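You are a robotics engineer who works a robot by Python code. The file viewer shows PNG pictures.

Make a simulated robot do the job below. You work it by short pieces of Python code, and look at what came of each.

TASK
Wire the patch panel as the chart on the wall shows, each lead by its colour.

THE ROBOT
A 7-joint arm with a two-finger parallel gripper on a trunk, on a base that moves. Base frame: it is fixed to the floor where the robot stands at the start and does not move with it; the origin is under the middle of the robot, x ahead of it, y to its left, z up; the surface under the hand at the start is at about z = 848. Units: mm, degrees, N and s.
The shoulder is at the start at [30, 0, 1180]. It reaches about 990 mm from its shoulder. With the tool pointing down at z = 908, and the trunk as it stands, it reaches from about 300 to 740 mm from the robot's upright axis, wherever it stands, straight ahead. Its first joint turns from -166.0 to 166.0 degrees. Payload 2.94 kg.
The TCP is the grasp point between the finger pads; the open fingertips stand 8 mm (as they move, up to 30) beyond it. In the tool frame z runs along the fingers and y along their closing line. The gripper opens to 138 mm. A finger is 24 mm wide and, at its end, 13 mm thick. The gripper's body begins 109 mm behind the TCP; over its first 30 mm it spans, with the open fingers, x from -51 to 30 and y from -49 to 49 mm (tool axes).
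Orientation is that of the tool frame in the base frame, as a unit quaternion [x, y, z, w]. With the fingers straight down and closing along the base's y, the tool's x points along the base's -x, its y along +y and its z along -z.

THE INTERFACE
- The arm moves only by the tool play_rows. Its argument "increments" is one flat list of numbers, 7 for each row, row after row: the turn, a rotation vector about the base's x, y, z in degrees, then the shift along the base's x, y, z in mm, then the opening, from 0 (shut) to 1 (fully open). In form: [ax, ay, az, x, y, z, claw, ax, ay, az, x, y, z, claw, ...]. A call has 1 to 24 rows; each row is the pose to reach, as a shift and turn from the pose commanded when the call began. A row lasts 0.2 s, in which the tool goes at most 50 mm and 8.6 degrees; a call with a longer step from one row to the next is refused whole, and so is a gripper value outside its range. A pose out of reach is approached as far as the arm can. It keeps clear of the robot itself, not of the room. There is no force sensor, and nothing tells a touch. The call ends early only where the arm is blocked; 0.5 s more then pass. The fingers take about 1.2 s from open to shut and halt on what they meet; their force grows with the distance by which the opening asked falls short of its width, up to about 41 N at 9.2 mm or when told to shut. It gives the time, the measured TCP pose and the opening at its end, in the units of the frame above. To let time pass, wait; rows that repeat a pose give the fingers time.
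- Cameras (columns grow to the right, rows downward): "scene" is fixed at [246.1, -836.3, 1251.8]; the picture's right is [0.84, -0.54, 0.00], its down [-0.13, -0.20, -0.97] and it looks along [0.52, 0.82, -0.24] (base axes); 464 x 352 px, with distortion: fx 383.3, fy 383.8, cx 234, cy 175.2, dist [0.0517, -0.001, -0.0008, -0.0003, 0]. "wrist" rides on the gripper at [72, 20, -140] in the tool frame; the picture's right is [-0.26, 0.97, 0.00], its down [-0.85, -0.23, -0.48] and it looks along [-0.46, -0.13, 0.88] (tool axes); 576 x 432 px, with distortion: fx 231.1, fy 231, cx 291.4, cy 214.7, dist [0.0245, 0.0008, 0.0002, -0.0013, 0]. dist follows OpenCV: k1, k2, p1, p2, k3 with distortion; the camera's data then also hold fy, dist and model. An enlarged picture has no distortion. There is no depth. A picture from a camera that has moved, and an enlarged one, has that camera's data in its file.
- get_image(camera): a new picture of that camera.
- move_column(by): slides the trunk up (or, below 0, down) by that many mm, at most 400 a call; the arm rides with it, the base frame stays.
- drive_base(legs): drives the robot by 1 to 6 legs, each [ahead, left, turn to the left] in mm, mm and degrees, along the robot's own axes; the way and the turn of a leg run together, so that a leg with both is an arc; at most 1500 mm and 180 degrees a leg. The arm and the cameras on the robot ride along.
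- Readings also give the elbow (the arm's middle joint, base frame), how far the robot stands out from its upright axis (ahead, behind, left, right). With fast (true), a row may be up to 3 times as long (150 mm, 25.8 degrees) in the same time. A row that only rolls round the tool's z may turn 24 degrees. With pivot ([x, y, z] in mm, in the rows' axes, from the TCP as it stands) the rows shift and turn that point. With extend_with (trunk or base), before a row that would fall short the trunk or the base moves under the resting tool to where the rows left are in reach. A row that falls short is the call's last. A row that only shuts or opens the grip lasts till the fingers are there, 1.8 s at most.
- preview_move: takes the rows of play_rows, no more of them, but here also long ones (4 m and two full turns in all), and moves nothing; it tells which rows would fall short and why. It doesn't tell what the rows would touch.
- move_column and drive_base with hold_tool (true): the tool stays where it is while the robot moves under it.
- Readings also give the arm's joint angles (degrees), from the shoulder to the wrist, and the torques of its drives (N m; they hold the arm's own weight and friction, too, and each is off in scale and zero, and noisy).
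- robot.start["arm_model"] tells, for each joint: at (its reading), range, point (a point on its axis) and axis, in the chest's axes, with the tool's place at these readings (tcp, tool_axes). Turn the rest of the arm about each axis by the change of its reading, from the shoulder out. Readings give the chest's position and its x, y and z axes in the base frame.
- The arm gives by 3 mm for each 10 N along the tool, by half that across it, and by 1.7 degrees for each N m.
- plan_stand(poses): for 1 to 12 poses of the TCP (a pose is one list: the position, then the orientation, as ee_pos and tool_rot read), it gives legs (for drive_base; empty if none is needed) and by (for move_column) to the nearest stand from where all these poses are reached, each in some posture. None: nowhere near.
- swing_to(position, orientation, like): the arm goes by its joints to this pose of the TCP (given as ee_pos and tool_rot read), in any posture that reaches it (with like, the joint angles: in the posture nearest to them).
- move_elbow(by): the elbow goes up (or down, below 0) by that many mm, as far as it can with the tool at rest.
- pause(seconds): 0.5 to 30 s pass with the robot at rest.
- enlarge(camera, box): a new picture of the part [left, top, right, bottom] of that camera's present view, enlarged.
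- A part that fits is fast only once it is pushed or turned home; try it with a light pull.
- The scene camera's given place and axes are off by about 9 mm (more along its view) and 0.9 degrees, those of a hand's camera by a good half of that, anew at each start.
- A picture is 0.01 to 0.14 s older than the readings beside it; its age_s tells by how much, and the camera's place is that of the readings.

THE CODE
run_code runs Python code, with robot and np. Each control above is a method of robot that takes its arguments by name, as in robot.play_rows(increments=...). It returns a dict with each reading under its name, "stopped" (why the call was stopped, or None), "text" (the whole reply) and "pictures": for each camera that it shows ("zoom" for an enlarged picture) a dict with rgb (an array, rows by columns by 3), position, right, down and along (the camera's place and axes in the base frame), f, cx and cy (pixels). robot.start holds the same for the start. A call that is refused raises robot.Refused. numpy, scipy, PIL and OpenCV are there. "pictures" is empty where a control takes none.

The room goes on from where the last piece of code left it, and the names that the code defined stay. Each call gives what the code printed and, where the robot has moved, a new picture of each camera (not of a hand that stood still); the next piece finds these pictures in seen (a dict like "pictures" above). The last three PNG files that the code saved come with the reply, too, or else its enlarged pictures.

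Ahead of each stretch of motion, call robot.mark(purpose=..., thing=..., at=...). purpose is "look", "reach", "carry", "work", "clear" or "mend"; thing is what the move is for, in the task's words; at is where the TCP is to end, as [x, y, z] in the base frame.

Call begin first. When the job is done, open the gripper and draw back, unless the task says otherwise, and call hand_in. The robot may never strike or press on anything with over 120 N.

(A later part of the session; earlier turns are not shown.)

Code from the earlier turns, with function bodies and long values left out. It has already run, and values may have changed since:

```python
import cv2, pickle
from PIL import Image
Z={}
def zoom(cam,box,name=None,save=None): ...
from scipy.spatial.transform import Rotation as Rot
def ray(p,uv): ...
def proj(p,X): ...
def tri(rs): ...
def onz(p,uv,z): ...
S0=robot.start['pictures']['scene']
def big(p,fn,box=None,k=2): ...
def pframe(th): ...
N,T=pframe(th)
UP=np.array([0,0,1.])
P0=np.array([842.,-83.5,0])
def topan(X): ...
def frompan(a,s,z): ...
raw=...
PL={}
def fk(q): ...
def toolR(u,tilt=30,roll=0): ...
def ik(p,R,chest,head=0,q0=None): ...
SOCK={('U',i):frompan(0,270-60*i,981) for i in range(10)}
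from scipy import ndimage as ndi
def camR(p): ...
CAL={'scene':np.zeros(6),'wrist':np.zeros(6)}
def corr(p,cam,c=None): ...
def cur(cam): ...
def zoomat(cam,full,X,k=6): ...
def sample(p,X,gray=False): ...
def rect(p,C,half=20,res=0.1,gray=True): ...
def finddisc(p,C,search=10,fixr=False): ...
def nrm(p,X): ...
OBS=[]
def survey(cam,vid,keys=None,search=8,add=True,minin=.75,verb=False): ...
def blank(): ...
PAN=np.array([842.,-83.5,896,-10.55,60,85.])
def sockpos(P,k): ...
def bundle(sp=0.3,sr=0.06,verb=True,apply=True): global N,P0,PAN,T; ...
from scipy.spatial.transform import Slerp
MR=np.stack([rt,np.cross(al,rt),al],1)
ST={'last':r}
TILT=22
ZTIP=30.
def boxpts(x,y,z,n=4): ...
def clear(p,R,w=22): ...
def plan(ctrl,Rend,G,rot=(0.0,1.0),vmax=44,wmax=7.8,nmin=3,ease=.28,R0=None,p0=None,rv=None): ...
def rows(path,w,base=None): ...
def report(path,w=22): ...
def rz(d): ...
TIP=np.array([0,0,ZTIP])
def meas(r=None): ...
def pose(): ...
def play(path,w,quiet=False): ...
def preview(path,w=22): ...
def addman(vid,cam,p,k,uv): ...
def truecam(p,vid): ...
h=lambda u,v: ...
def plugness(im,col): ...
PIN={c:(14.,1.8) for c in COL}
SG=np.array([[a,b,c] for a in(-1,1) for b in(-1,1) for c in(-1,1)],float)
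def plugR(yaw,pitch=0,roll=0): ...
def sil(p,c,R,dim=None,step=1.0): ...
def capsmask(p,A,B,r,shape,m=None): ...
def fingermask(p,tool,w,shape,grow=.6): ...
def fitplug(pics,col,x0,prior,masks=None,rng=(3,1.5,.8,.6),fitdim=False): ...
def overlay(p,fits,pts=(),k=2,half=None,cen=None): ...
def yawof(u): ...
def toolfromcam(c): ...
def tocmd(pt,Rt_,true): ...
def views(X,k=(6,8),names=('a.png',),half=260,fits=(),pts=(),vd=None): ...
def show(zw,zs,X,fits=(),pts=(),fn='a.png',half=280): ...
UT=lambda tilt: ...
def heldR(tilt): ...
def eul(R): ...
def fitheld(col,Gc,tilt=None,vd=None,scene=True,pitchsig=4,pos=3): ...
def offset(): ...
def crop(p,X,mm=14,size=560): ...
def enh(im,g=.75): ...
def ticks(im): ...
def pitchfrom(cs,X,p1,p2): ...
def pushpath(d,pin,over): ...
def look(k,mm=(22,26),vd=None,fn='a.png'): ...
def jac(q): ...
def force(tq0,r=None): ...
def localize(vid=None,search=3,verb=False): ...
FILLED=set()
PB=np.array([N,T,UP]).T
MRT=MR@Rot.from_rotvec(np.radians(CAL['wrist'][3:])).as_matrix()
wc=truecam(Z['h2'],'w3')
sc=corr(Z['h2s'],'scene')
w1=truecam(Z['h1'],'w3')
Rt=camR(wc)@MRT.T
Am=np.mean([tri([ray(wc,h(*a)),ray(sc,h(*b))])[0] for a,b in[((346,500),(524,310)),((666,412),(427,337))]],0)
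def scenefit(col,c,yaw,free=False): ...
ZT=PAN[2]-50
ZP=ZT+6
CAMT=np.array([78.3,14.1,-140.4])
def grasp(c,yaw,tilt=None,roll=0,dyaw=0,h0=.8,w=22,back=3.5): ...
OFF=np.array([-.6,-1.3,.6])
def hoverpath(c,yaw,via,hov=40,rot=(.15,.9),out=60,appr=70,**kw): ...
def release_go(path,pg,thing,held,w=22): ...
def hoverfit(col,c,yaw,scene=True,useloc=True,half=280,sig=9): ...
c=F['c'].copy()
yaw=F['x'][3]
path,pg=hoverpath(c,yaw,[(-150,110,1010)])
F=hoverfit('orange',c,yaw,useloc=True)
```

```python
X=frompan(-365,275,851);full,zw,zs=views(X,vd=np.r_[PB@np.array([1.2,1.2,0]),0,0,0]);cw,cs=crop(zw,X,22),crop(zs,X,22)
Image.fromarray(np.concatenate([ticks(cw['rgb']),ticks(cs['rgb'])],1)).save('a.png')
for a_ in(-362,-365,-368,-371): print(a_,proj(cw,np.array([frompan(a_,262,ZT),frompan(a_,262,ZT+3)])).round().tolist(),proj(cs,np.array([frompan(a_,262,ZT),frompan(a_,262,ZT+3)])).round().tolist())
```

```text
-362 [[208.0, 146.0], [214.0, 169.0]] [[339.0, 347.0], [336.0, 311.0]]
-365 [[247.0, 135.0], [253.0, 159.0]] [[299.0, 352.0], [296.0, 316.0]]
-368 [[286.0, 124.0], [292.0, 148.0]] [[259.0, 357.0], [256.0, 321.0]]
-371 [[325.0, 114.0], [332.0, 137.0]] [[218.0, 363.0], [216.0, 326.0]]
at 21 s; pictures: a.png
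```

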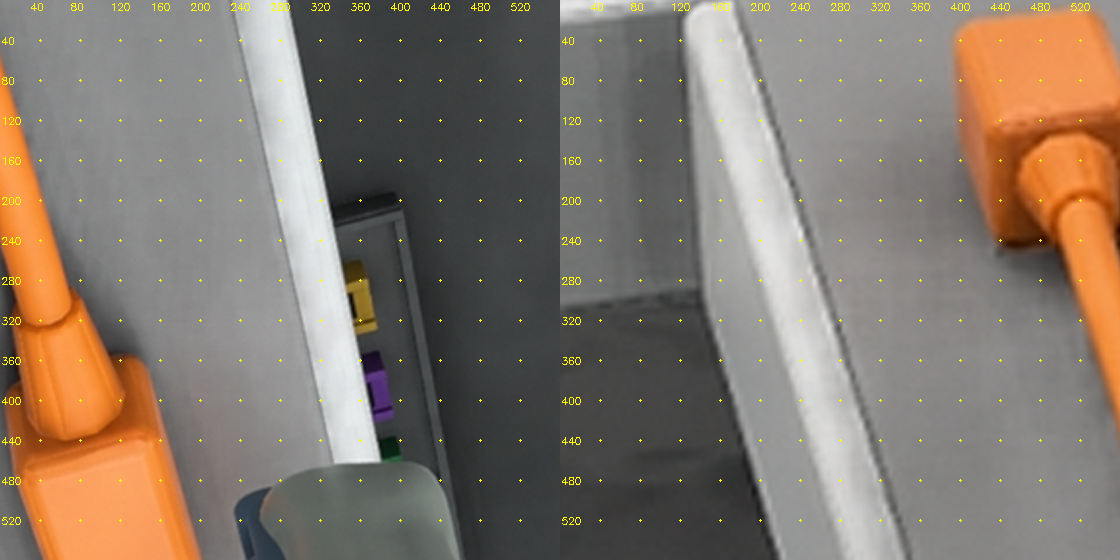

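```python
def pick(F,zw_=0.35,**kw):
    tl=F['tool'];pc,Rc=pose();tip=tl[0]+tl[1]@TIP;zc=(pc+Rc@TIP)[2]+OFF[2]
    dz=(zc-tip[2])*(1-zw_)            # true camera is dz above the reading
    cam=tl[0]+tl[1]@CAMT;d=F['c']-cam;c=cam+UP*dz+d*(d[2]-dz)/d[2]
    true=(tl[0]+UP*dz,tl[1]);pg,Rg=grasp(c,F['x'][3],**kw)
    pcg,Rcg=tocmd(pg,Rg,true);tip=pcg+Rcg@TIP
    path=plan([tip-Rcg[:,2]*20,tip],Rcg,TIP,vmax=22,rot=(0,.6));report(path,ST['w'])
    ST['G']=Rg.T@(c-pg);print('dz',round(dz,2),'G',ST['G'])
    w=kw.get('w',ST['w']);w=w if abs(w-ST['w'])>=3 else ST['w']
    r=play(path+[path[-1]],[w]*len(path)+[0]);return r
def carrypath(k,col,via,rot=(.12,.85),gap=8,lift=60,appr=(70,12),tilt=None,roll=0,vmax=40,G=None,liftv=None):
    G=ST['G'] if G is None else G;Ri=toolR(N,TILT if tilt is None else tilt,roll)
    tgt=SOCK[k]-N*(13+PIN[col][0]+gap)-OFFI
    pc,Rc=pose();g0=pc+Rc@G
    first=g0-Rc[:,2]*lift if liftv is None else g0+PB@np.array(liftv,float)
    path=plan([first]+[frompan(*v) for v in via]+[tgt-N*appr[0]+UP*appr[1],tgt],Ri,G,rot=rot,vmax=vmax);report(path,12)
    print([(topan(p+R@G)-[0,0,ZT]).round(0).tolist() for p,R in path]);return path
OFFI=np.array([-.4,-1.,0.])
def prelook(k,col,mm=(14,22),vid=None):
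    vd=localize(vid);X=SOCK[k]-N*12
    full,zw,zs=views(X,k=(6,8),vd=vd);cw,cs=crop(zw,X,mm[0]),crop(zs,X,mm[1])
    Fh,zw2,zs2=fitheld(col,ST['G'],vd=vd,pitchsig=2)
    ap=Fh['c']+Fh['R'][:,0]*(13+PIN[col][0]-.5);print('apex by body fit',topan(ap)-topan(SOCK[k]),'px',proj(cw,ap).round(),proj(cs,ap).round())
    tl=toolfromcam(zw);pc,Rc=pose();print('tool-cmd',tl[0]+tl[1]@TIP-pc-Rc@TIP,np.degrees(Rot.from_matrix(tl[1]@Rc.T).as_rotvec())@PB)
    ST.update(cw=cw,cs=cs,tl=tl,vd=vd,k=k,col=col,Fh=Fh)
    Image.fromarray(np.concatenate([ticks(enh(cw['rgb'])),ticks(enh(cs['rgb']))],1)).save('a.png')
pick(F,w=20)
path=carrypath(('L',6),'orange',[(-250,190,ZT+170),(-150,20,ZT+190)],appr=(75,25))
robot.mark(purpose='carry',thing='orange lead to HEAT',at=path[-1][0].tolist())
if 11<ST['last']['width']<14:
    r=play(path,0);prelook(('L',6),'orange',vid='w6')
```

```text
4 rows; clearance (panel,table): {'body': [297.0, 121.0], 'wrist': [298.0, 190.0], 'cam': [347.0, 116.0], 'fing': [314.0, -0.0]}
dz -0.43 G [-1.77 -0.   29.96]
t 22.5 err [-0.76 -0.31 -1.43] [-0.07  0.15 -0.11] w 11.9 q [-34.4, 16.5, -15.7, 127.8, 46.0, 33.5, -97.8] chest z 1058.5
19 rows; clearance (panel,table): {'body': [37.0, 130.0], 'wrist': [99.0, 199.0], 'cam': [149.0, 125.0], 'fing': [21.0, 9.0]}
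[[-346.0, 290.0, 14.0], [-340.0, 277.0, 40.0], [-326.0, 258.0, 71.0], [-307.0, 237.0, 98.0], [-286.0, 214.0, 121.0], [-265.0, 190.0, 140.0], [-245.0, 167.0, 155.0], [-227.0, 143.0, 165.0], [-211.0, 118.0, 171.0], [-195.0, 93.0, 174.0], [-179.0, 66.0, 172.0], [-164.0, 38.0, 165.0], [-150.0, 9.0, 152.0], [-134.0, -21.0, 133.0], [-117.0, -48.0, 111.0], [-95.0, -70.0, 87.0], [-66.0, -84.0, 66.0], [-40.0, -89.0, 53.0], [-31.0, -89.0, 50.0]]
t 27.4 err [ 0.25 -0.43  1.83] [0.08 0.   0.08] w 11.9 q [-4.4, 35.3, -32.9, 92.7, 36.4, 39.3, -35.2] chest z 1060.1
localized with 9 d [ 0.49  0.23  1.29 -0.01 -0.07 -0.03] rms 0.46
held orange G [-1.63  0.58 30.09] rot [ 0.28 -0.15 -0.04] [(12, 76), (2, 76)] 0.28
apex by body fit [-8.07  0.17  2.51] px [[306. 365.]] [[324. 242.]]
tool-cmd [ 0.02 -1.63  2.71] [ 0.09 -0.09  0.07]
at 27 s; pictures: scene, wrist, a.png
```

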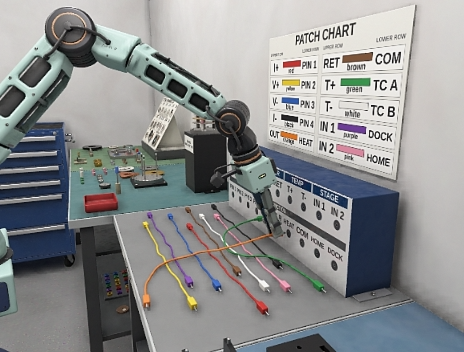

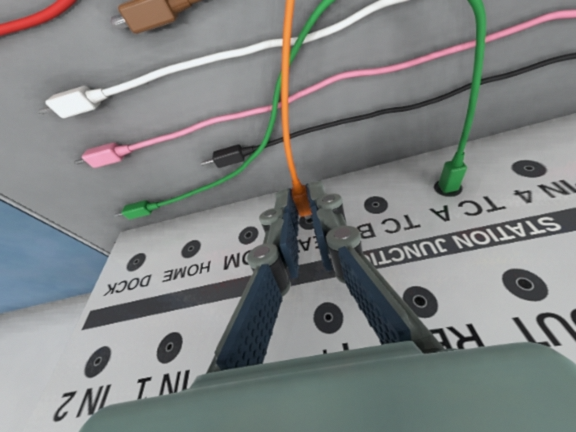

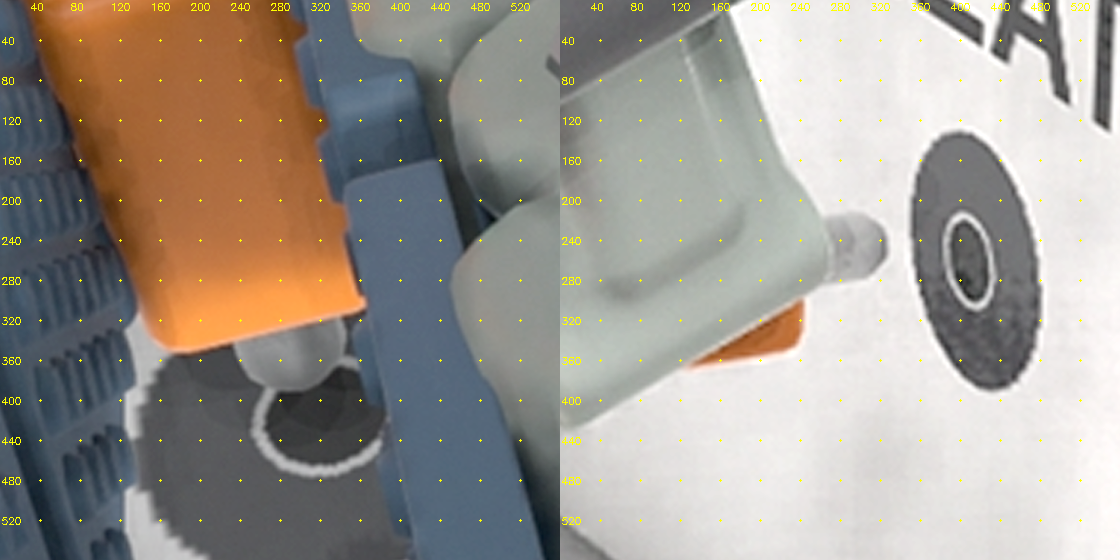

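```python
def pin(a_,b_,r=0.):
    Xp,e=tri([ray(ST['cw'],a_),ray(ST['cs'],b_)]);Xp=Xp+N*r;d=topan(Xp)-topan(SOCK[ST['k']]);tl=ST['tl']
    print('apex-socket',d,'miss',round(e[0],2),'in tool',tl[1].T@(Xp-tl[0]));return d
d=pin((292,337),(294,245),2.7)
print('ring',topan(tri([ray(ST['cw'],(324,414)),ray(ST['cs'],(408,260))])[0])-topan(SOCK[('L',6)]))
print('pin length',(d-(topan(ST['Fh']['c'])-topan(SOCK[('L',6)])))-[13,0,0]);blank()
```

```text
apex-socket [-8.15 -0.03  2.79] miss 0.02 in tool [-22.49   0.48  38.28]
ring [-0.5  -0.   -0.05]
pin length [ 9.41 -0.07  0.26]
at 27 s; pictures: n.png
```

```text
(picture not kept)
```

```python
PIN['orange']=PIN['brown']=(9.5,2.7)
robot.mark(purpose='work',thing='orange lead into HEAT',at=(pose()[0]+N*17.6-UP*2.8).tolist())
ST['tq0']=np.array(ST['last']['joint torques']);tl0=ST['tl'];APX=tl0[1].T@(SOCK[('L',6)]+PB@d-tl0[0])
pc,Rc=pose();r=play([(pc+N*2.5-UP*2.8,Rc),(pc+N*6-UP*2.8,Rc)],0)
prelook(('L',6),'orange');tl=ST['tl'];print('apex now',topan(tl[0]+tl[1]@APX)-topan(SOCK[('L',6)]))
```

```text
t 28.0 err [ 0.34 -2.08  2.33] [0.08 0.   0.08] w 11.9 q [-3.9, 36.4, -32.6, 91.4, 36.6, 39.7, -35.0] chest z 1060.1
localized with 10 d [ 0.24  0.22 -0.16  0.15 -0.01  0.01] rms 0.46
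held orange G [-1.75  0.59 30.03] rot [ 0.23 -0.25 -0.04] [(13, 76), (2, 76)] 0.23
apex by body fit [-2.83 -0.45 -0.54] px [[305. 383.]] [[385. 272.]]
tool-cmd [-0.44 -2.17  2.43] [0.11 0.01 0.08]
apex now [-2.51 -0.65 -0.32]
at 28 s; pictures: scene, wrist, a.png
```

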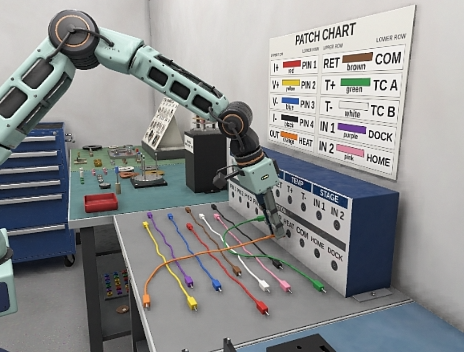

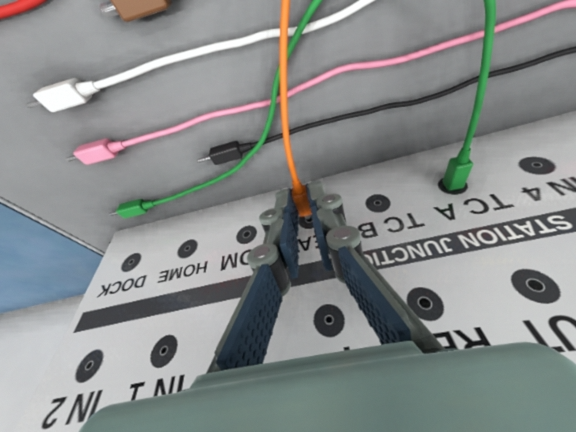

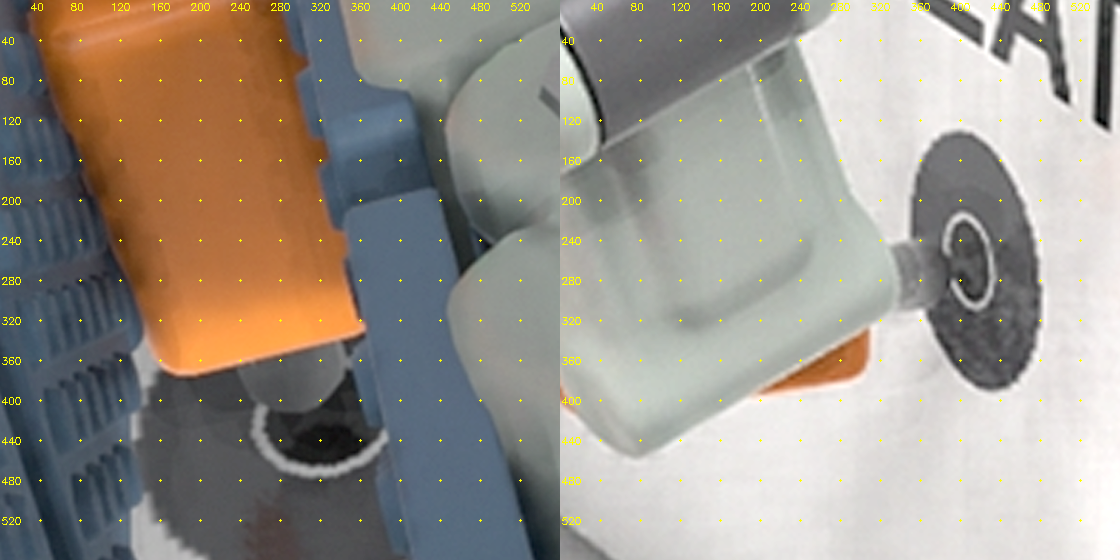

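```python
def seatcheck(tag):
    k,col=ST['k'],ST['col'];vd=localize();Fh,zw,zs=fitheld(col,ST['Fh']['G'],vd=vd,pitchsig=2,pos=2);tl=Fh['tool']
    ap=topan(tl[0]+tl[1]@ST['APX'])-topan(SOCK[k]);ff=topan(Fh['c']+Fh['R'][:,0]*13)-topan(SOCK[k])
    print(tag,'face by apex',ap-[PIN[col][0],0,0],'face by body',ff,'force',force(ST['tq0']))
    show(zw,zs,Fh['c']+N*10,[Fh],half=220);return ap[0]-PIN[col][0],ff[0]
def insert(d,over=9.5,pull=2.5):
    k,col=ST['k'],ST['col'];tl=ST['tl'];ST['APX']=tl[1].T@(SOCK[k]+PB@np.array(d)-tl[0]);ST['tq0']=np.array(ST['last']['joint torques'])
    pc,Rc=pose();lat=-T*d[1]-UP*d[2];gap=-d[0];home=gap+PIN[col][0];tot=home+over
    al=([gap-5.] if gap>6.5 else [])+[max(gap-1.8,.3)]+list(np.linspace(gap+2.2,tot,int(np.ceil((tot-gap-2.2)/6.))+1))
    path=[(pc+lat+N*a_,Rc) for a_ in al];ST['home']=(pc+lat+N*home,Rc)
    robot.mark(purpose='work',thing=f'{col} lead into {NAME[k]}',at=ST['home'][0].tolist())
    play(path,0);a1,b1=seatcheck('pressed')
    if a1>-.6 and b1>-1.0: return tug(pull,a1)
    print('NOT HOME');return False
def tug(pull=2.5,a1=0):
    p,Rc=ST['home'];play([((p-N*pull+pose()[0])/2,Rc),(p-N*pull,Rc)],0);a2,b2=seatcheck('pulled')
    ok=a2>a1-.7
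    print('HOLDS' if ok else 'MOVED')
    if ok: FILLED.add(ST['k'])
    return ok
NAME={('U',i):n for i,n in enumerate(['I+','I-','V+','V-','OUT','RET','T+','T-','IN 1','IN 2'])}
NAME.update({('L',i):n for i,n in enumerate(['PIN 1','PIN 2','PIN 3','PIN 4','TC A','TC B','HEAT','COM','HOME','DOCK'])})
insert([-2.55,-.6,-.35])
```

```text
t 29.3 err [-7.88 -0.18  1.08] [0.4  0.79 0.01] w 11.9 q [-3.2, 39.0, -32.6, 86.9, 36.0, 42.5, -33.2] chest z 1060.2
localized with 10 d [ 0.58 -0.54  1.48  0.1  -0.07  0.09] rms 0.49
held orange G [-1.86  0.59 29.95] rot [ 0.21 -0.12 -0.02] [(12, 76), (2, 76)] 0.16
pressed face by apex [ 0.24  0.28 -0.42] face by body [ 0.53  0.37 -0.29] force [10.93 -0.74 -1.01]
t 30.0 err [ 2.34 -1.59  2.08] [-0.15 -0.34 -0.08] w 11.9 q [-3.4, 37.6, -32.1, 89.4, 36.7, 39.7, -34.4] chest z 1059.4
localized with 10 d [-0.88  0.56  0.53  0.12  0.15 -0.05] rms 0.53
held orange G [-1.81  0.59 29.99] rot [-0.1   0.11  0.  ] [(11, 76), (3, 76)] 0.31
pulled face by apex [ 0.25  0.26 -0.27] face by body [ 0.52  0.29 -0.36] force [-4.2  -0.51 -0.71]
HOLDS
at 30 s; pictures: scene, wrist, a.png
```

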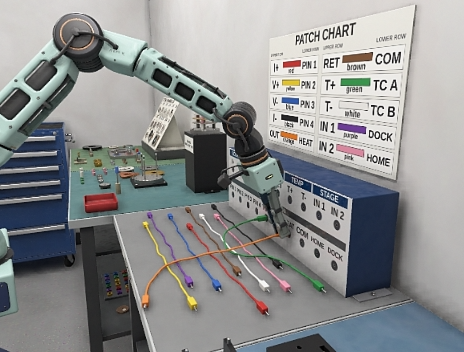

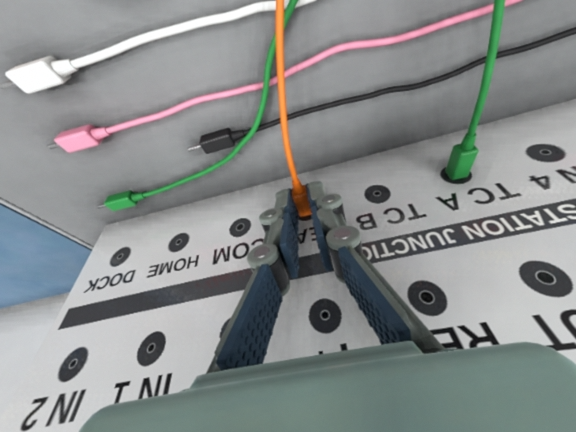

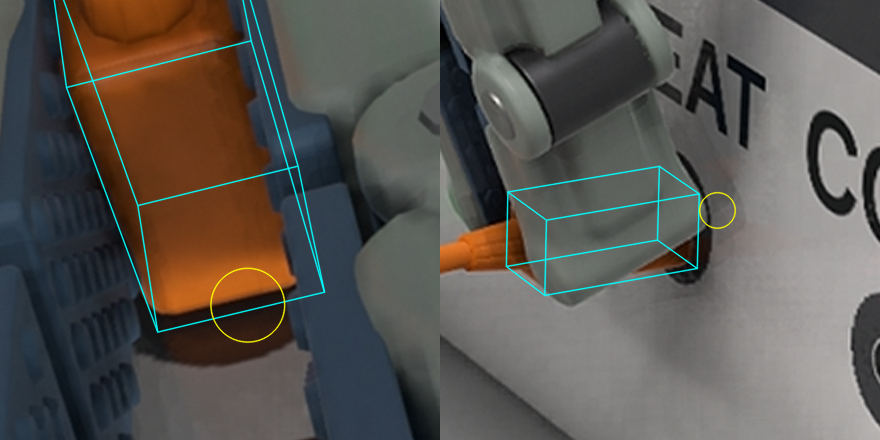

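```python
F,zs=scenefit('green',PL[('green','R')],yawof(-T));print(topan(F['c']),F['x'][3]-yawof(-T),F['rms'],F['n'])
Image.fromarray(overlay(zs,[F])).save('a.png')
c=F['c'].copy();yaw=F['x'][3]
KW=dict(roll=7,dyaw=3,w=20)
pg,Rg=grasp(c,yaw,**KW);print({k:np.round(v,1).tolist() for k,v in clear(pg,Rg,20).items()})
path,pg=hoverpath(c,yaw,[(-135,-160,ZT+130)],rot=(.12,.8),appr=45,**KW);preview(path)
```

```text
[ -37.62 -228.49  855.56] 5.9826721709918615 0.31781226621767905 [(23, 76)]
{'body': [8.6, 117.9], 'wrist': [31.2, 186.6], 'cam': [30.5, 118.3], 'fing': [11.6, 0.6]}
15 rows; clearance (panel,table): {'body': [15.0, 154.0], 'wrist': [51.0, 223.0], 'cam': [37.0, 154.0], 'fing': [10.0, 37.0]}
[[-21.0, -89.0, 906.0], [-35.0, -93.0, 927.0], [-46.0, -99.0, 940.0], [-56.0, -106.0, 948.0], [-65.0, -113.0, 954.0], [-73.0, -121.0, 958.0], [-81.0, -130.0, 961.0], [-87.0, -140.0, 962.0], [-90.0, -151.0, 962.0], [-89.0, -163.0, 958.0], [-83.0, -173.0, 953.0], [-74.0, -183.0, 944.0], [-60.0, -195.0, 928.0], [-47.0, -208.0, 903.0], [-45.0, -211.0, 894.0]]
every row is in reach
at 30 s; pictures: scene, wrist, a.png
```

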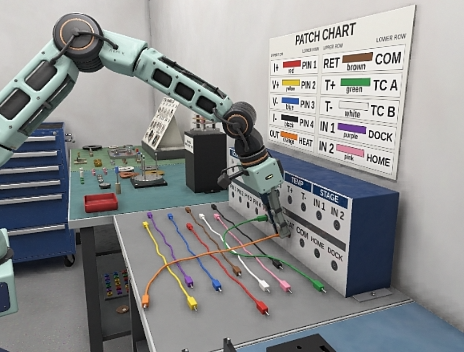

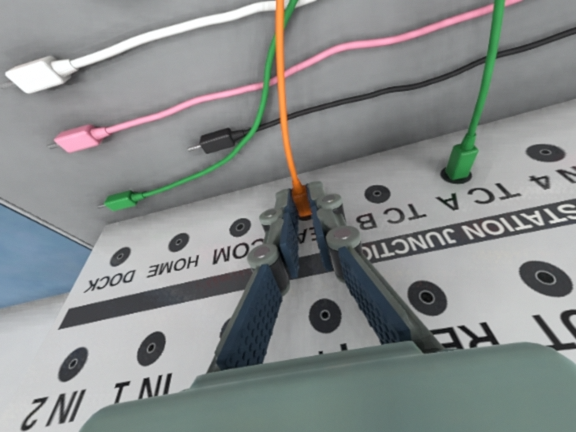

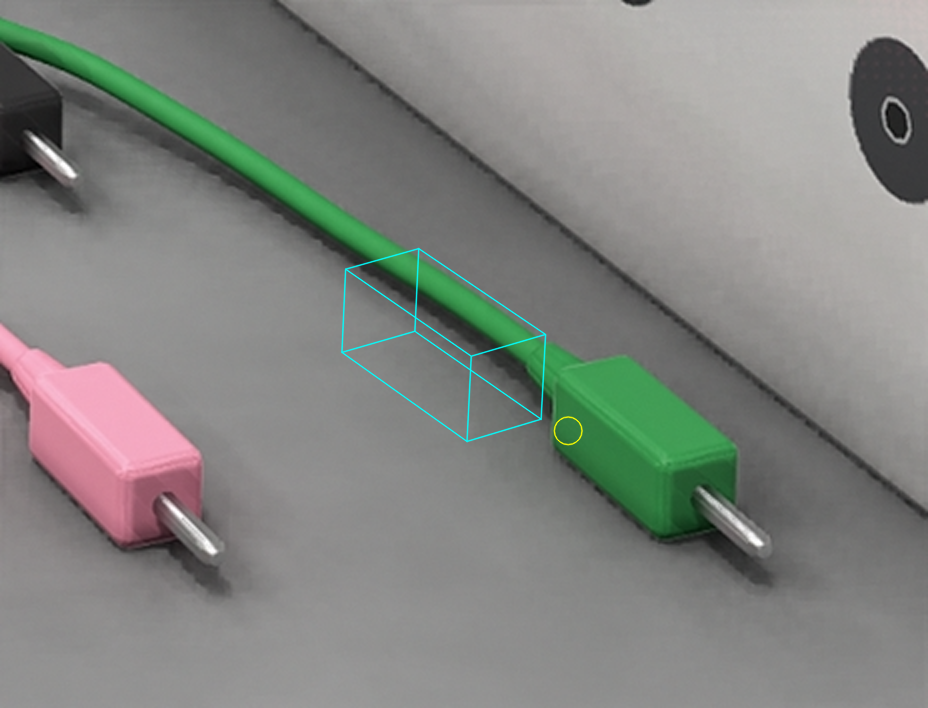

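```python
def blob(p,col,c,rad=70):
    pn=plugness(p['rgb'],col);s=p['f']/((c-p['position'])@p['along'])
    dt=ndi.distance_transform_edt(ndi.binary_closing(pn>.55,iterations=1));u,v=proj(p,c)[0]
    yy,xx=np.mgrid[:dt.shape[0],:dt.shape[1]];dt[np.hypot(xx-u,yy-v)>rad*s]=0
    lab,_=ndi.label(dt>.62*dt.max());m=lab==lab[np.unravel_index(dt.argmax(),dt.shape)]
    return onz(p,(xx[m].mean(),yy[m].mean()),ZP)
def findplug(col,c,yaw,rad=60,span=(0,),px=None):
    zs=corr(zoomat('scene',S0,c,4),'scene');c1=blob(zs,col,c,rad)
    zs=corr(zoomat('scene',S0,c1,7),'scene');best=None
    for dy in span:
        F=fitplug([zs],col,np.r_[c1[:2],ZP,yaw+dy,0,0],[9,9,.05,40,.1,.1]);sc_=F['n'][0][0]/F['n'][0][1]/(.3+F['rms'])
        if best is None or sc_>best[0]: best=(sc_,F)
    F=best[1];print(col,topan(F['c']),'yaw to N',round(F['x'][3]-yawof(N),1),round(F['rms'],2),F['n']);return F,zs
F,zs=findplug('green',PL[('green','R')],yawof(-T))
Image.fromarray(overlay(zs,[F],k=1)).save('a.png')
c=F['c'].copy();yaw=F['x'][3]
for KW in (dict(roll=7,dyaw=3,w=20),dict(roll=8,dyaw=3,w=20),dict(roll=9,dyaw=4,w=20)):
    pg,Rg=grasp(c,yaw,**KW);print({k:np.round(v,1).tolist() for k,v in clear(pg,Rg,20).items()})
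```

```text
green [ -28.46 -260.38  855.56] yaw to N -91.6 0.43 [(64, 76)]
{'body': [0.0, 117.9], 'wrist': [6.8, 186.6], 'cam': [4.4, 118.3], 'fing': [1.2, 0.6]}
{'body': [0.0, 117.2], 'wrist': [10.2, 185.7], 'cam': [6.5, 118.4], 'fing': [1.9, 0.6]}
{'body': [2.2, 116.4], 'wrist': [15.9, 184.8], 'cam': [11.4, 118.5], 'fing': [3.1, 0.5]}
at 30 s; pictures: a.png
```

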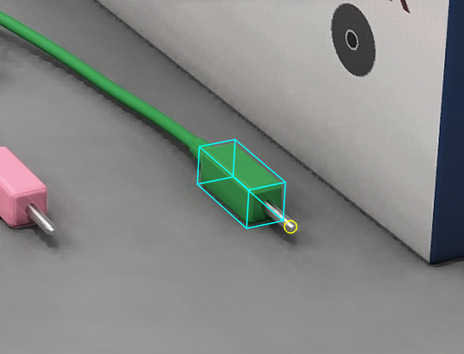

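```python
g=corr(Z['grip'],'scene');o2=[o for o in OBS if o[0]=='w2'][0][2];tg=toolfromcam(truecam(o2,'w2'))
im=cv2.resize(g['rgb'],None,fx=3,fy=3,interpolation=cv2.INTER_CUBIC)
for (xr,yr,zr,colr) in[((-43,30),(-49,49),(-185,-112),(255,0,0)),((60,104),(0,42),(-178,-132),(0,0,255))]:
    V=np.array([[xr[(a>0)*1],yr[(b>0)*1],zr[(c_>0)*1]] for a,b,c_ in SG])@tg[1].T+tg[0];V=(proj(g,V)+.5)*3-.5
    for i in range(8):
        for j in range(i):
            if np.abs(SG[i]-SG[j]).sum()==2: cv2.line(im,tuple(V[i].astype(int)),tuple(V[j].astype(int)),colr,1)
Image.fromarray(im[:560,150:1050]).save('a.png')
```

```text
at 30 s; pictures: a.png
```

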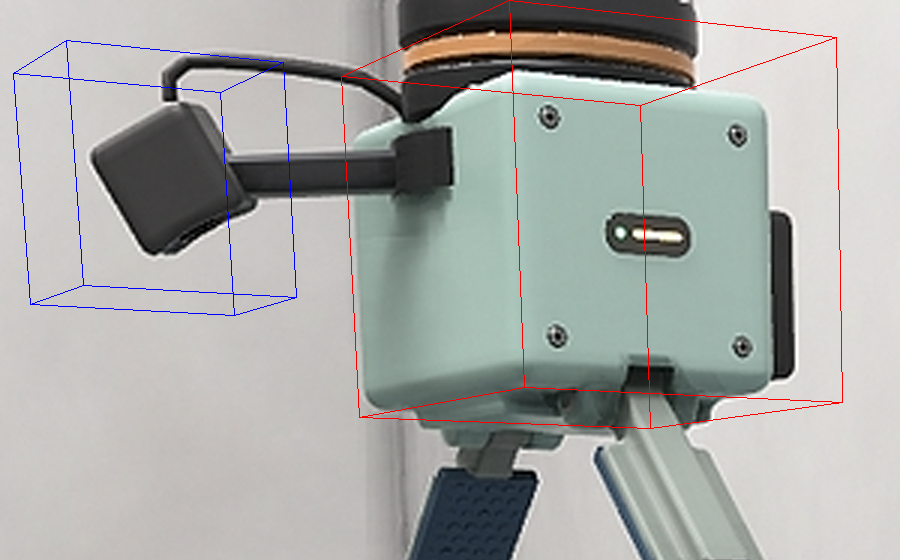

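```python
GB={'body':np.r_[boxpts((-31,31),(-48,48),(-180,-110)),boxpts((-52,-30),(-32,32),(-160,-110))],'wrist':boxpts((-44,44),(-44,44),(-310,-180)),'cam':boxpts((62,102),(-4,32),(-172,-134))}
def clear(p,R,w=22):
    out={}
    parts=dict(GB);parts['fing']=np.r_[boxpts((-12,12),(-w/2-13,w/2+13),(0,ZTIP)),boxpts((-15,15),(-w/2-24,w/2+24),(-109,-8))]
    for k,P in parts.items():
        X=P@R.T+p;a=(X-P0)@N;s=(X-P0)@T
        d=np.linalg.norm(np.stack([np.maximum(-a,0),np.maximum(np.abs(s)-312,0),np.maximum(X[:,2]-(ZT+202),0)],1),axis=1)
        d=np.minimum(d,105-a)
        out[k]=(d.min(),X[:,2].min()-ZT)
    return out
KW=dict(roll=10,dyaw=6,w=19)
pg,Rg=grasp(c,yaw,**KW);print({k:np.round(v,1).tolist() for k,v in clear(pg,Rg,19).items()})
path,pg=hoverpath(c,yaw,[(-140,-175,ZT+130)],rot=(.12,.8),appr=45,**KW)
r=release_go(path,pg,'green lead','orange lead',w=19)
F=hoverfit('green',c,yaw)
```

```text
{'body': [8.2, 116.9], 'wrist': [25.7, 176.7], 'cam': [29.0, 120.3], 'fing': [3.3, 0.5]}
15 rows; clearance (panel,table): {'body': [15.0, 153.0], 'wrist': [42.0, 213.0], 'cam': [36.0, 156.0], 'fing': [9.0, 36.0]}
[[-21.0, -89.0, 906.0], [-37.0, -95.0, 930.0], [-50.0, -104.0, 943.0], [-61.0, -113.0, 951.0], [-70.0, -123.0, 956.0], [-78.0, -133.0, 960.0], [-85.0, -144.0, 962.0], [-89.0, -156.0, 962.0], [-91.0, -169.0, 961.0], [-88.0, -183.0, 958.0], [-81.0, -195.0, 953.0], [-71.0, -208.0, 945.0], [-54.0, -224.0, 929.0], [-39.0, -239.0, 904.0], [-36.0, -243.0, 894.0]]
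t 34.1 err [ 0.24 -0.79 -1.23] [-0.11 -0.06 -0.09] w 18.8 q [-11.0, 56.4, -61.3, 77.9, 39.2, 51.7, 50.2] chest z 1059.5
localized with 3 d [-0.58  0.28  1.89 -0.03 -0.08 -0.12] rms 0.45
green wrist [ -28.4  -260.15  855.55] yaw -90.2 [(68, 76)] 0.43 free z -2.6
  both [ -28.38 -260.25  855.42] [(68, 76), (63, 76)] 0.45
  tool-cmd [-0.8  -1.38  0.55] [-0.11 -0.09  0.07]
at 34 s; pictures: scene, wrist, a.png
```

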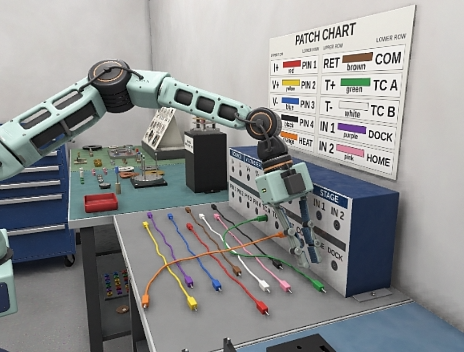

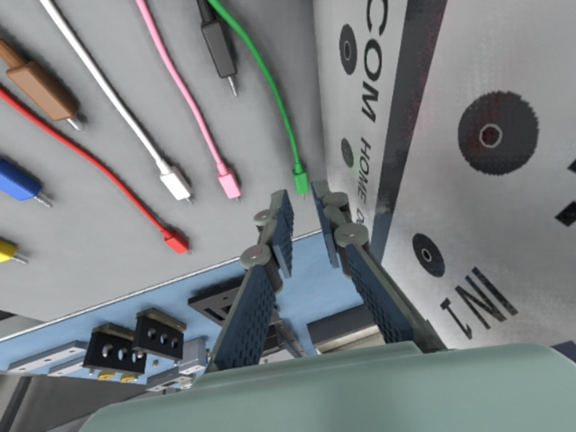

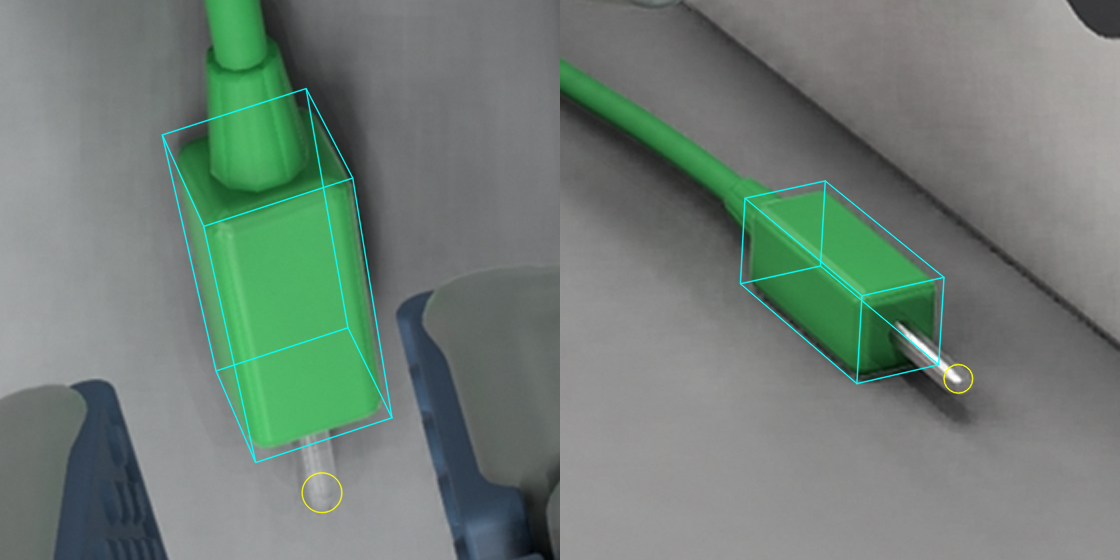

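```python
DIM=np.array([25.6,11.7,11.7]);RR=1.6
pick(F,zw_=.8,**KW)
OFFI=np.array([-.3,-1.5,1.0])
path=carrypath(('U',6),'green',[(-120,-175,ZT+130)],appr=(70,5),rot=(.15,.85))
robot.mark(purpose='carry',thing='green lead to T+',at=path[-1][0].tolist())
if 11<ST['last']['width']<14.5:
    r=play(path,0);prelook(('U',6),'green',vid='w7')
```

```text
4 rows; clearance (panel,table): {'body': [8.0, 117.0], 'wrist': [27.0, 177.0], 'cam': [31.0, 120.0], 'fing': [3.0, 0.0]}
dz 0.01 G [-0.42  0.   33.3 ]
t 35.8 err [-0.51 -1.26 -0.08] [-0.25 -0.13  0.  ] w 12.8 q [-7.8, 59.1, -57.9, 77.2, 40.8, 48.1, 47.8] chest z 1059.5
16 rows; clearance (panel,table): {'body': [10.0, 125.0], 'wrist': [30.0, 185.0], 'cam': [33.0, 129.0], 'fing': [8.0, 9.0]}
[[-30.0, -255.0, 14.0], [-39.0, -244.0, 38.0], [-51.0, -230.0, 60.0], [-60.0, -220.0, 74.0], [-69.0, -210.0, 84.0], [-77.0, -200.0, 93.0], [-84.0, -191.0, 101.0], [-90.0, -181.0, 108.0], [-96.0, -169.0, 115.0], [-100.0, -157.0, 121.0], [-103.0, -143.0, 126.0], [-102.0, -127.0, 131.0], [-95.0, -110.0, 135.0], [-72.0, -94.0, 136.0], [-44.0, -89.0, 135.0], [-35.0, -88.0, 134.0]]
t 39.4 err [ 2.79 -0.83  0.33] [ 0.34 -0.13 -0.1 ] w 12.6 q [-7.8, 29.9, -38.2, 87.3, 30.8, 49.8, -29.5] chest z 1060.0
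localized with 12 d [-0.96  0.47  0.95  0.03  0.03  0.03] rms 0.42
held green G [-1.42 -0.29 33.48] rot [ 3.44 -1.49 -0.22] [(15, 76), (22, 76)] 0.83
apex by body fit [-6.84  1.37 -0.38] px [[325. 329.]] [[329. 273.]]
tool-cmd [ 0.41 -1.58  1.04] [ 0.32 -0.12  0.02]
at 39 s; pictures: scene, wrist, a.png
```

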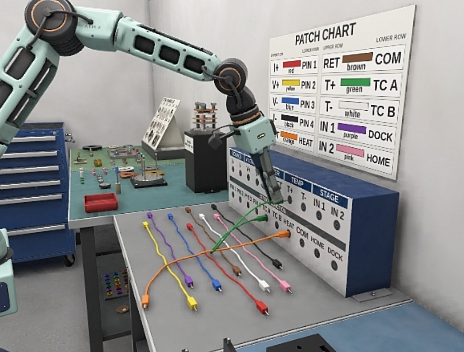

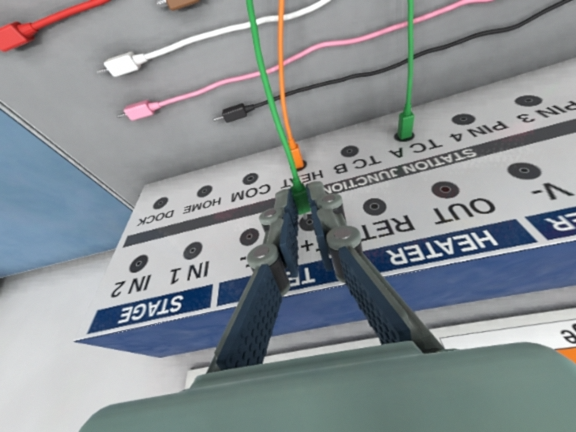

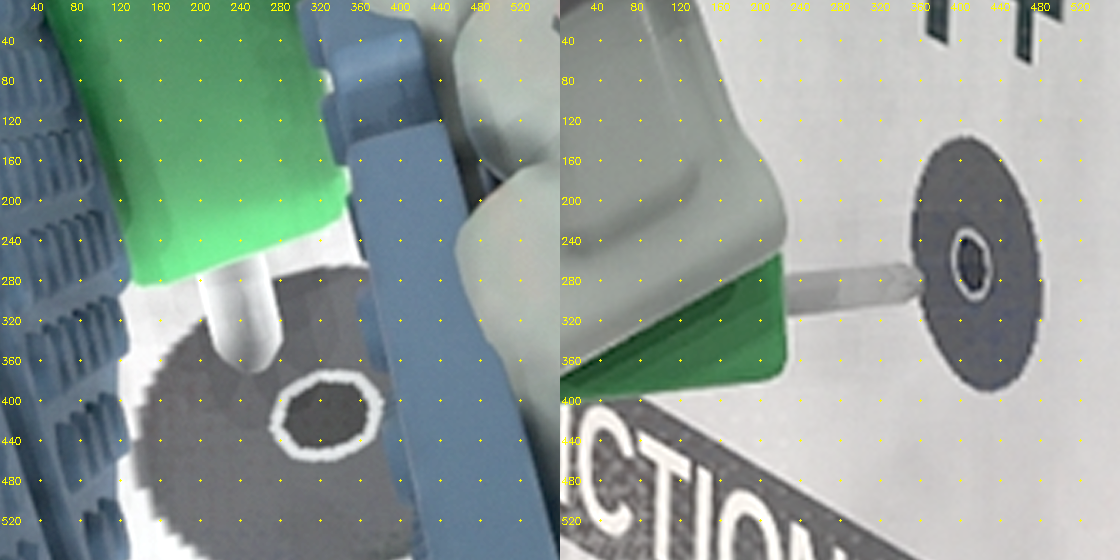

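```python
d=pin((250,364),(360,281),0.3)
def pindir(w1,w2,s1,s2):
    n1=np.cross(ray(ST['cw'],w1)[1],ray(ST['cw'],w2)[1]);n2=np.cross(ray(ST['cs'],s1)[1],ray(ST['cs'],s2)[1]);u=np.cross(n1,n2);u/=np.linalg.norm(u);u*=np.sign(u@N)
    print('pin yaw',np.degrees(np.arctan2(u@T,u@N)).round(1),'pitch',np.degrees(np.arcsin(u[2])).round(1));return u
u=pindir((234,266),(247,340),(228,296),(338,283))
tl=ST['tl'];full,zw,zs=views(tl[0]+tl[1]@ST['G']+N*8,vd=ST['vd'])
c0=tl[0]+tl[1]@ST['G']
for yw,rl in((-5,-8),(-5,8)):
    Fh=fitplug([zw,zs],'green',np.r_[c0,yawof(N)+yw,0,rl],[3,3,3,8,4,10],[fingermask(p,tl,12.4,p['rgb'].shape[:2],g_) for p,g_ in((zw,.3),(zs,1.2))],rng=(2,1,.6))
    print(Fh['x'][3:]-[yawof(N),0,0],Fh['n'],Fh['rms'],topan(Fh['c']+Fh['R'][:,0]*27)-topan(SOCK[('U',6)]))
    if rl<0: show(zw,zs,c0+N*8,[Fh])
```

```text
apex-socket [-6.05 -2.79  0.15] miss 0.11 in tool [-26.62  -2.86  43.81]
pin yaw -5.8 pitch 1.6
[-0.05 -1.09 -5.85] [(37, 76), (19, 76)] 0.49266223475397264 [-6.28 -0.46 -0.4 ]
[-0.18 -0.89 -5.97] [(33, 76), (17, 76)] 0.6297064302472362 [-6.41 -0.51 -0.3 ]
at 39 s; pictures: a.png
```

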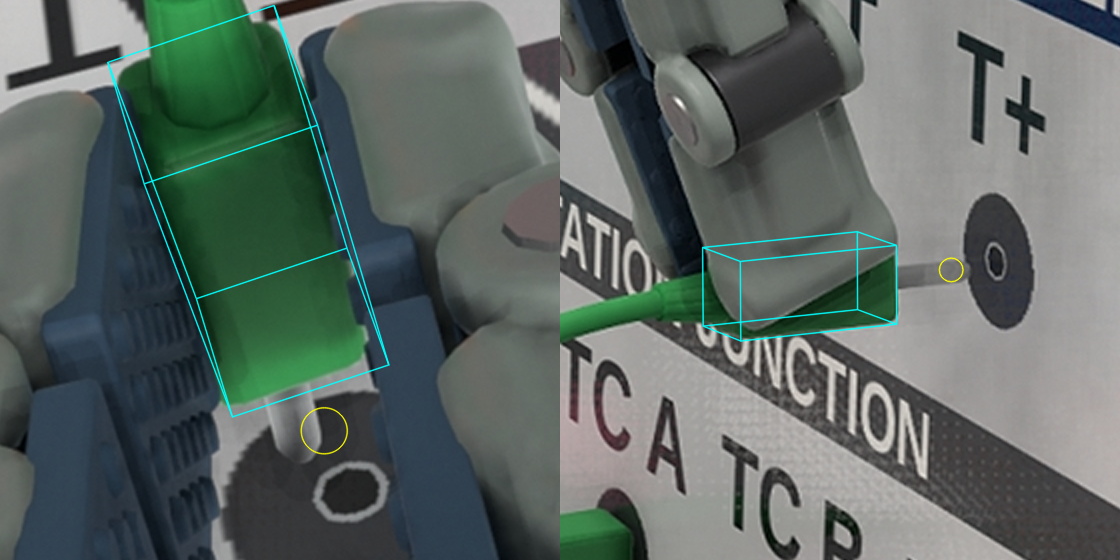

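```python
def adjust(d,yaw=0,pitch=0,togap=3.):
    k=ST['k'];tl=ST['tl'];APX=tl[1].T@(SOCK[k]+PB@np.array(d)-tl[0]);pc,Rc=pose();a0=pc+Rc@APX
    dR=rz(yaw)@Rot.from_rotvec(-T*np.radians(pitch)).as_matrix();Rn=dR@Rc;Rh=Slerp([0,1],Rot.from_matrix([Rc,Rn]))(.6).as_matrix()
    a1=a0-T*d[1]-UP*d[2]+N*(-d[0]-togap);ah=a0+(a1-a0)*.6
    robot.mark(purpose='work',thing=f"{ST['col']} lead into {NAME[k]}",at=(a1+N*17-Rn@APX).tolist())
    play([(ah-Rh@APX,Rh),(a1-Rn@APX,Rn)],0);prelook(k,ST['col']);tl=ST['tl'];dn=topan(tl[0]+tl[1]@APX)-topan(SOCK[k])
    print('apex now',dn,proj(ST['cw'],SOCK[k]+PB@dn).round(),proj(ST['cs'],SOCK[k]+PB@dn).round());return dn
ST['G']=np.array([-1.,-.3,33.4])
dn=adjust(d,yaw=5.2)
```

```text
t 40.0 err [0.74 0.72 0.48] [ 0.04  0.08 -0.1 ] w 12.6 q [-6.3, 30.5, -37.9, 86.1, 33.0, 51.5, -36.3] chest z 1059.3
localized with 12 d [-0.26 -0.11  1.04  0.03  0.08 -0.14] rms 0.44
held green G [-1.52 -0.58 33.95] rot [ -1.03  -1.16 -10.48] [(20, 76), (21, 76)] 3.07
apex by body fit [-4.17  1.6  -0.86] px [[327. 356.]] [[357. 274.]]
tool-cmd [-0.13 -1.5   0.98] [ 0.02 -0.07 -0.21]
apex now [-3.55 -0.15 -0.06] [[297. 382.]] [[375. 269.]]
at 40 s; pictures: scene, wrist, a.png
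```

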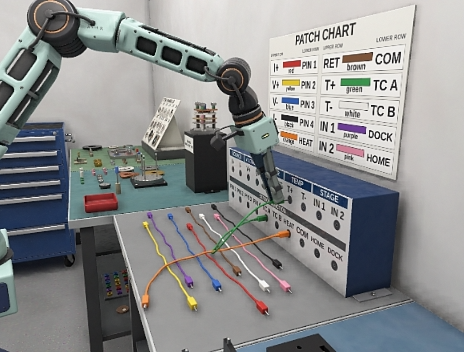

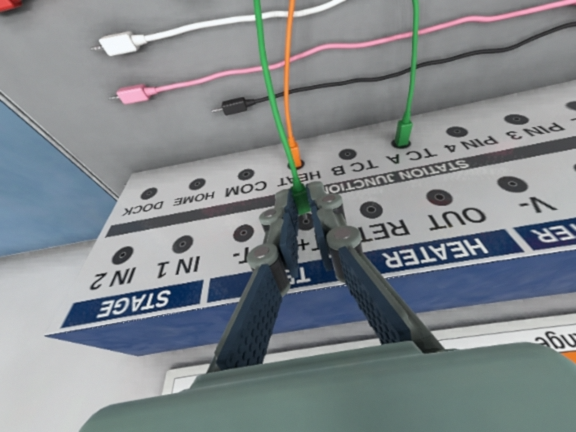

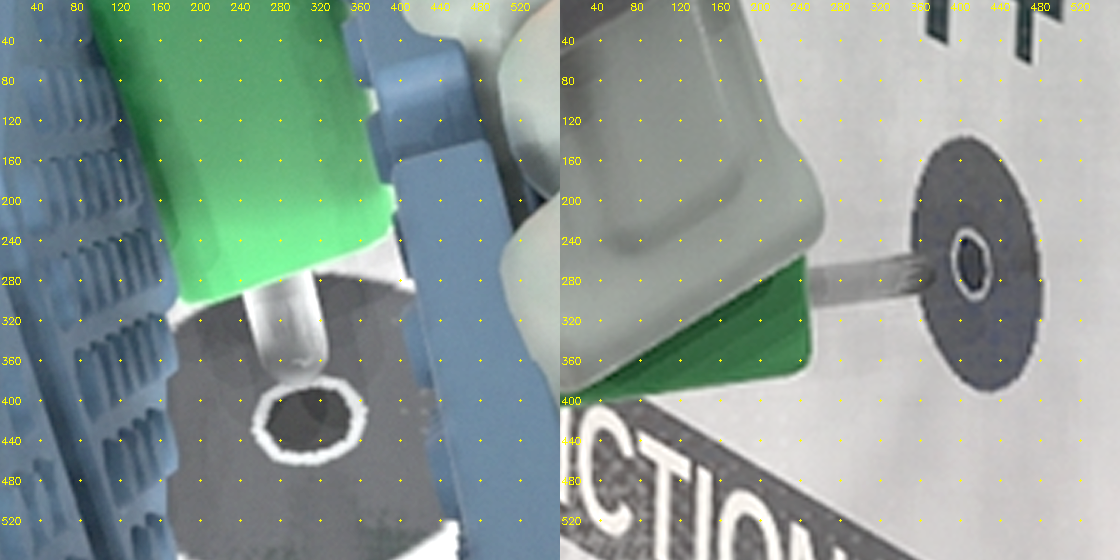

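```python
ST['skew']=(0,0,0)
def fitheld(col,Gc,tilt=None,vd=None,scene=True,pitchsig=4,pos=3):
    tilt=TILT if tilt is None else tilt
    full=cur('wrist');tl=toolfromcam(truecam(full,np.zeros(6) if vd is None else vd));c=tl[0]+tl[1]@Gc
    full,zw,zs=views(c+tl[1]@UT(tilt)*8,vd=vd)
    w=11.8;pics=[zw,zs] if scene else [zw]
    F=fitplug(pics,col,np.r_[c,eul(tl[1]@heldR(tilt)@plugR(*ST['skew']))],[pos,pos,pos,1,pitchsig,1],[fingermask(p,tl,w,p['rgb'].shape[:2],1.2 if i else .3) for i,p in enumerate(pics)],rng=(2.5,1.2,.7,.5))
    F['G']=tl[1].T@(F['c']-tl[0]);F['Rt']=tl[1].T@F['R'];F['tool']=tl
    print('held',col,'G',F['G'],'rot',eul(heldR(tilt).T@F['Rt']),F['n'],round(F['rms'],2))
    return F,zw,zs
ST['skew']=(-5,0,-8);ST['Fh']['G']=np.array([-1.3,-.4,33.6])
insert([-3.6,-.15,-.05]);ST['skew']=(0,0,0)
```

```text
t 41.6 err [-8.46 -0.87  0.33] [ 0.34  1.23 -0.16] w 12.6 q [-4.3, 34.5, -37.2, 79.4, 33.3, 55.4, -34.5] chest z 1058.0
localized with 12 d [ 0.13  0.11  0.69  0.1  -0.   -0.09] rms 0.39
held green G [-1.68 -0.04 34.01] rot [-2.53 -0.56 -8.02] [(26, 76), (20, 76)] 0.74
pressed face by apex [-0.05 -0.15  0.07] face by body [ 0.04  0.86 -0.05] force [10.99 -0.24  1.96]
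t 42.3 err [ 2.55 -0.47 -0.27] [-0.16 -0.39 -0.37] w 12.6 q [-5.0, 32.7, -37.0, 82.5, 33.5, 52.4, -35.5] chest z 1057.8
localized with 12 d [-0.15  0.62 -0.43  0.12  0.11 -0.01] rms 0.43
held green G [-1.69 -0.04 33.97] rot [-2.49 -0.81 -7.94] [(26, 76), (20, 76)] 0.76
pulled face by apex [-0.05 -0.18  0.26] face by body [ 0.06  0.86 -0.23] force [-4.39  0.01  1.59]
HOLDS
at 42 s; pictures: scene, wrist, a.png
```

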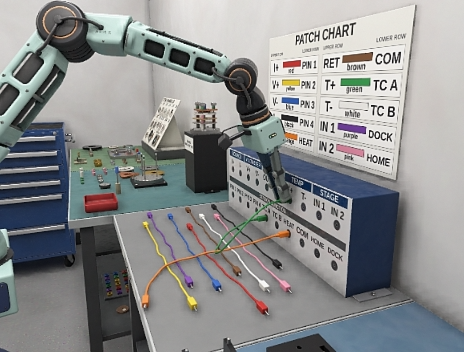

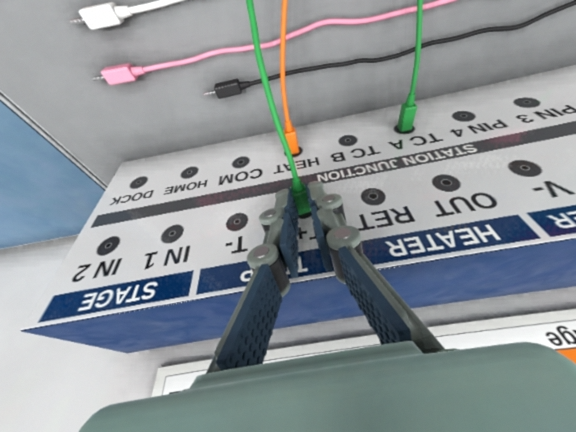

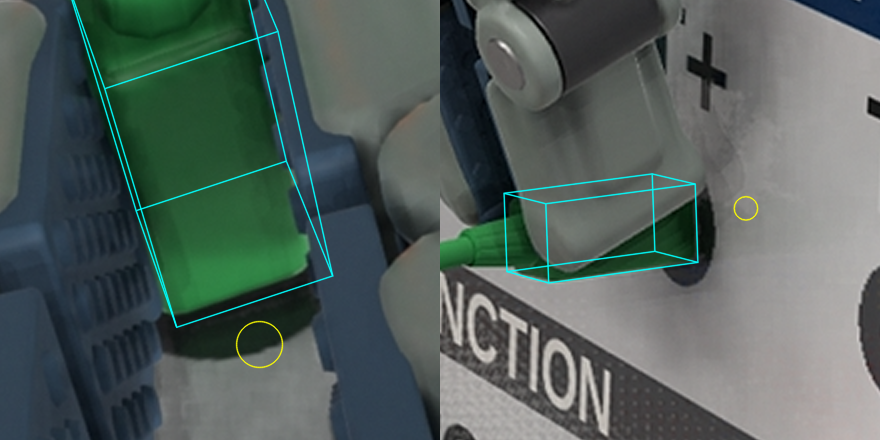

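```python
def overview(box=(125,175,345,325),fn='a.png'):
    l,t,r_,b=box;mx,my=(l+r_)//2,(t+b)//2
    z=zoom('scene',list(box));big(z,fn,k=2.5);return corr(z,'scene')
overview((130,185,330,325));z=zoom('scene',[190,200,300,283]);big(z,'b.png')
```

```text
at 42 s; pictures: a.png, b.png
```

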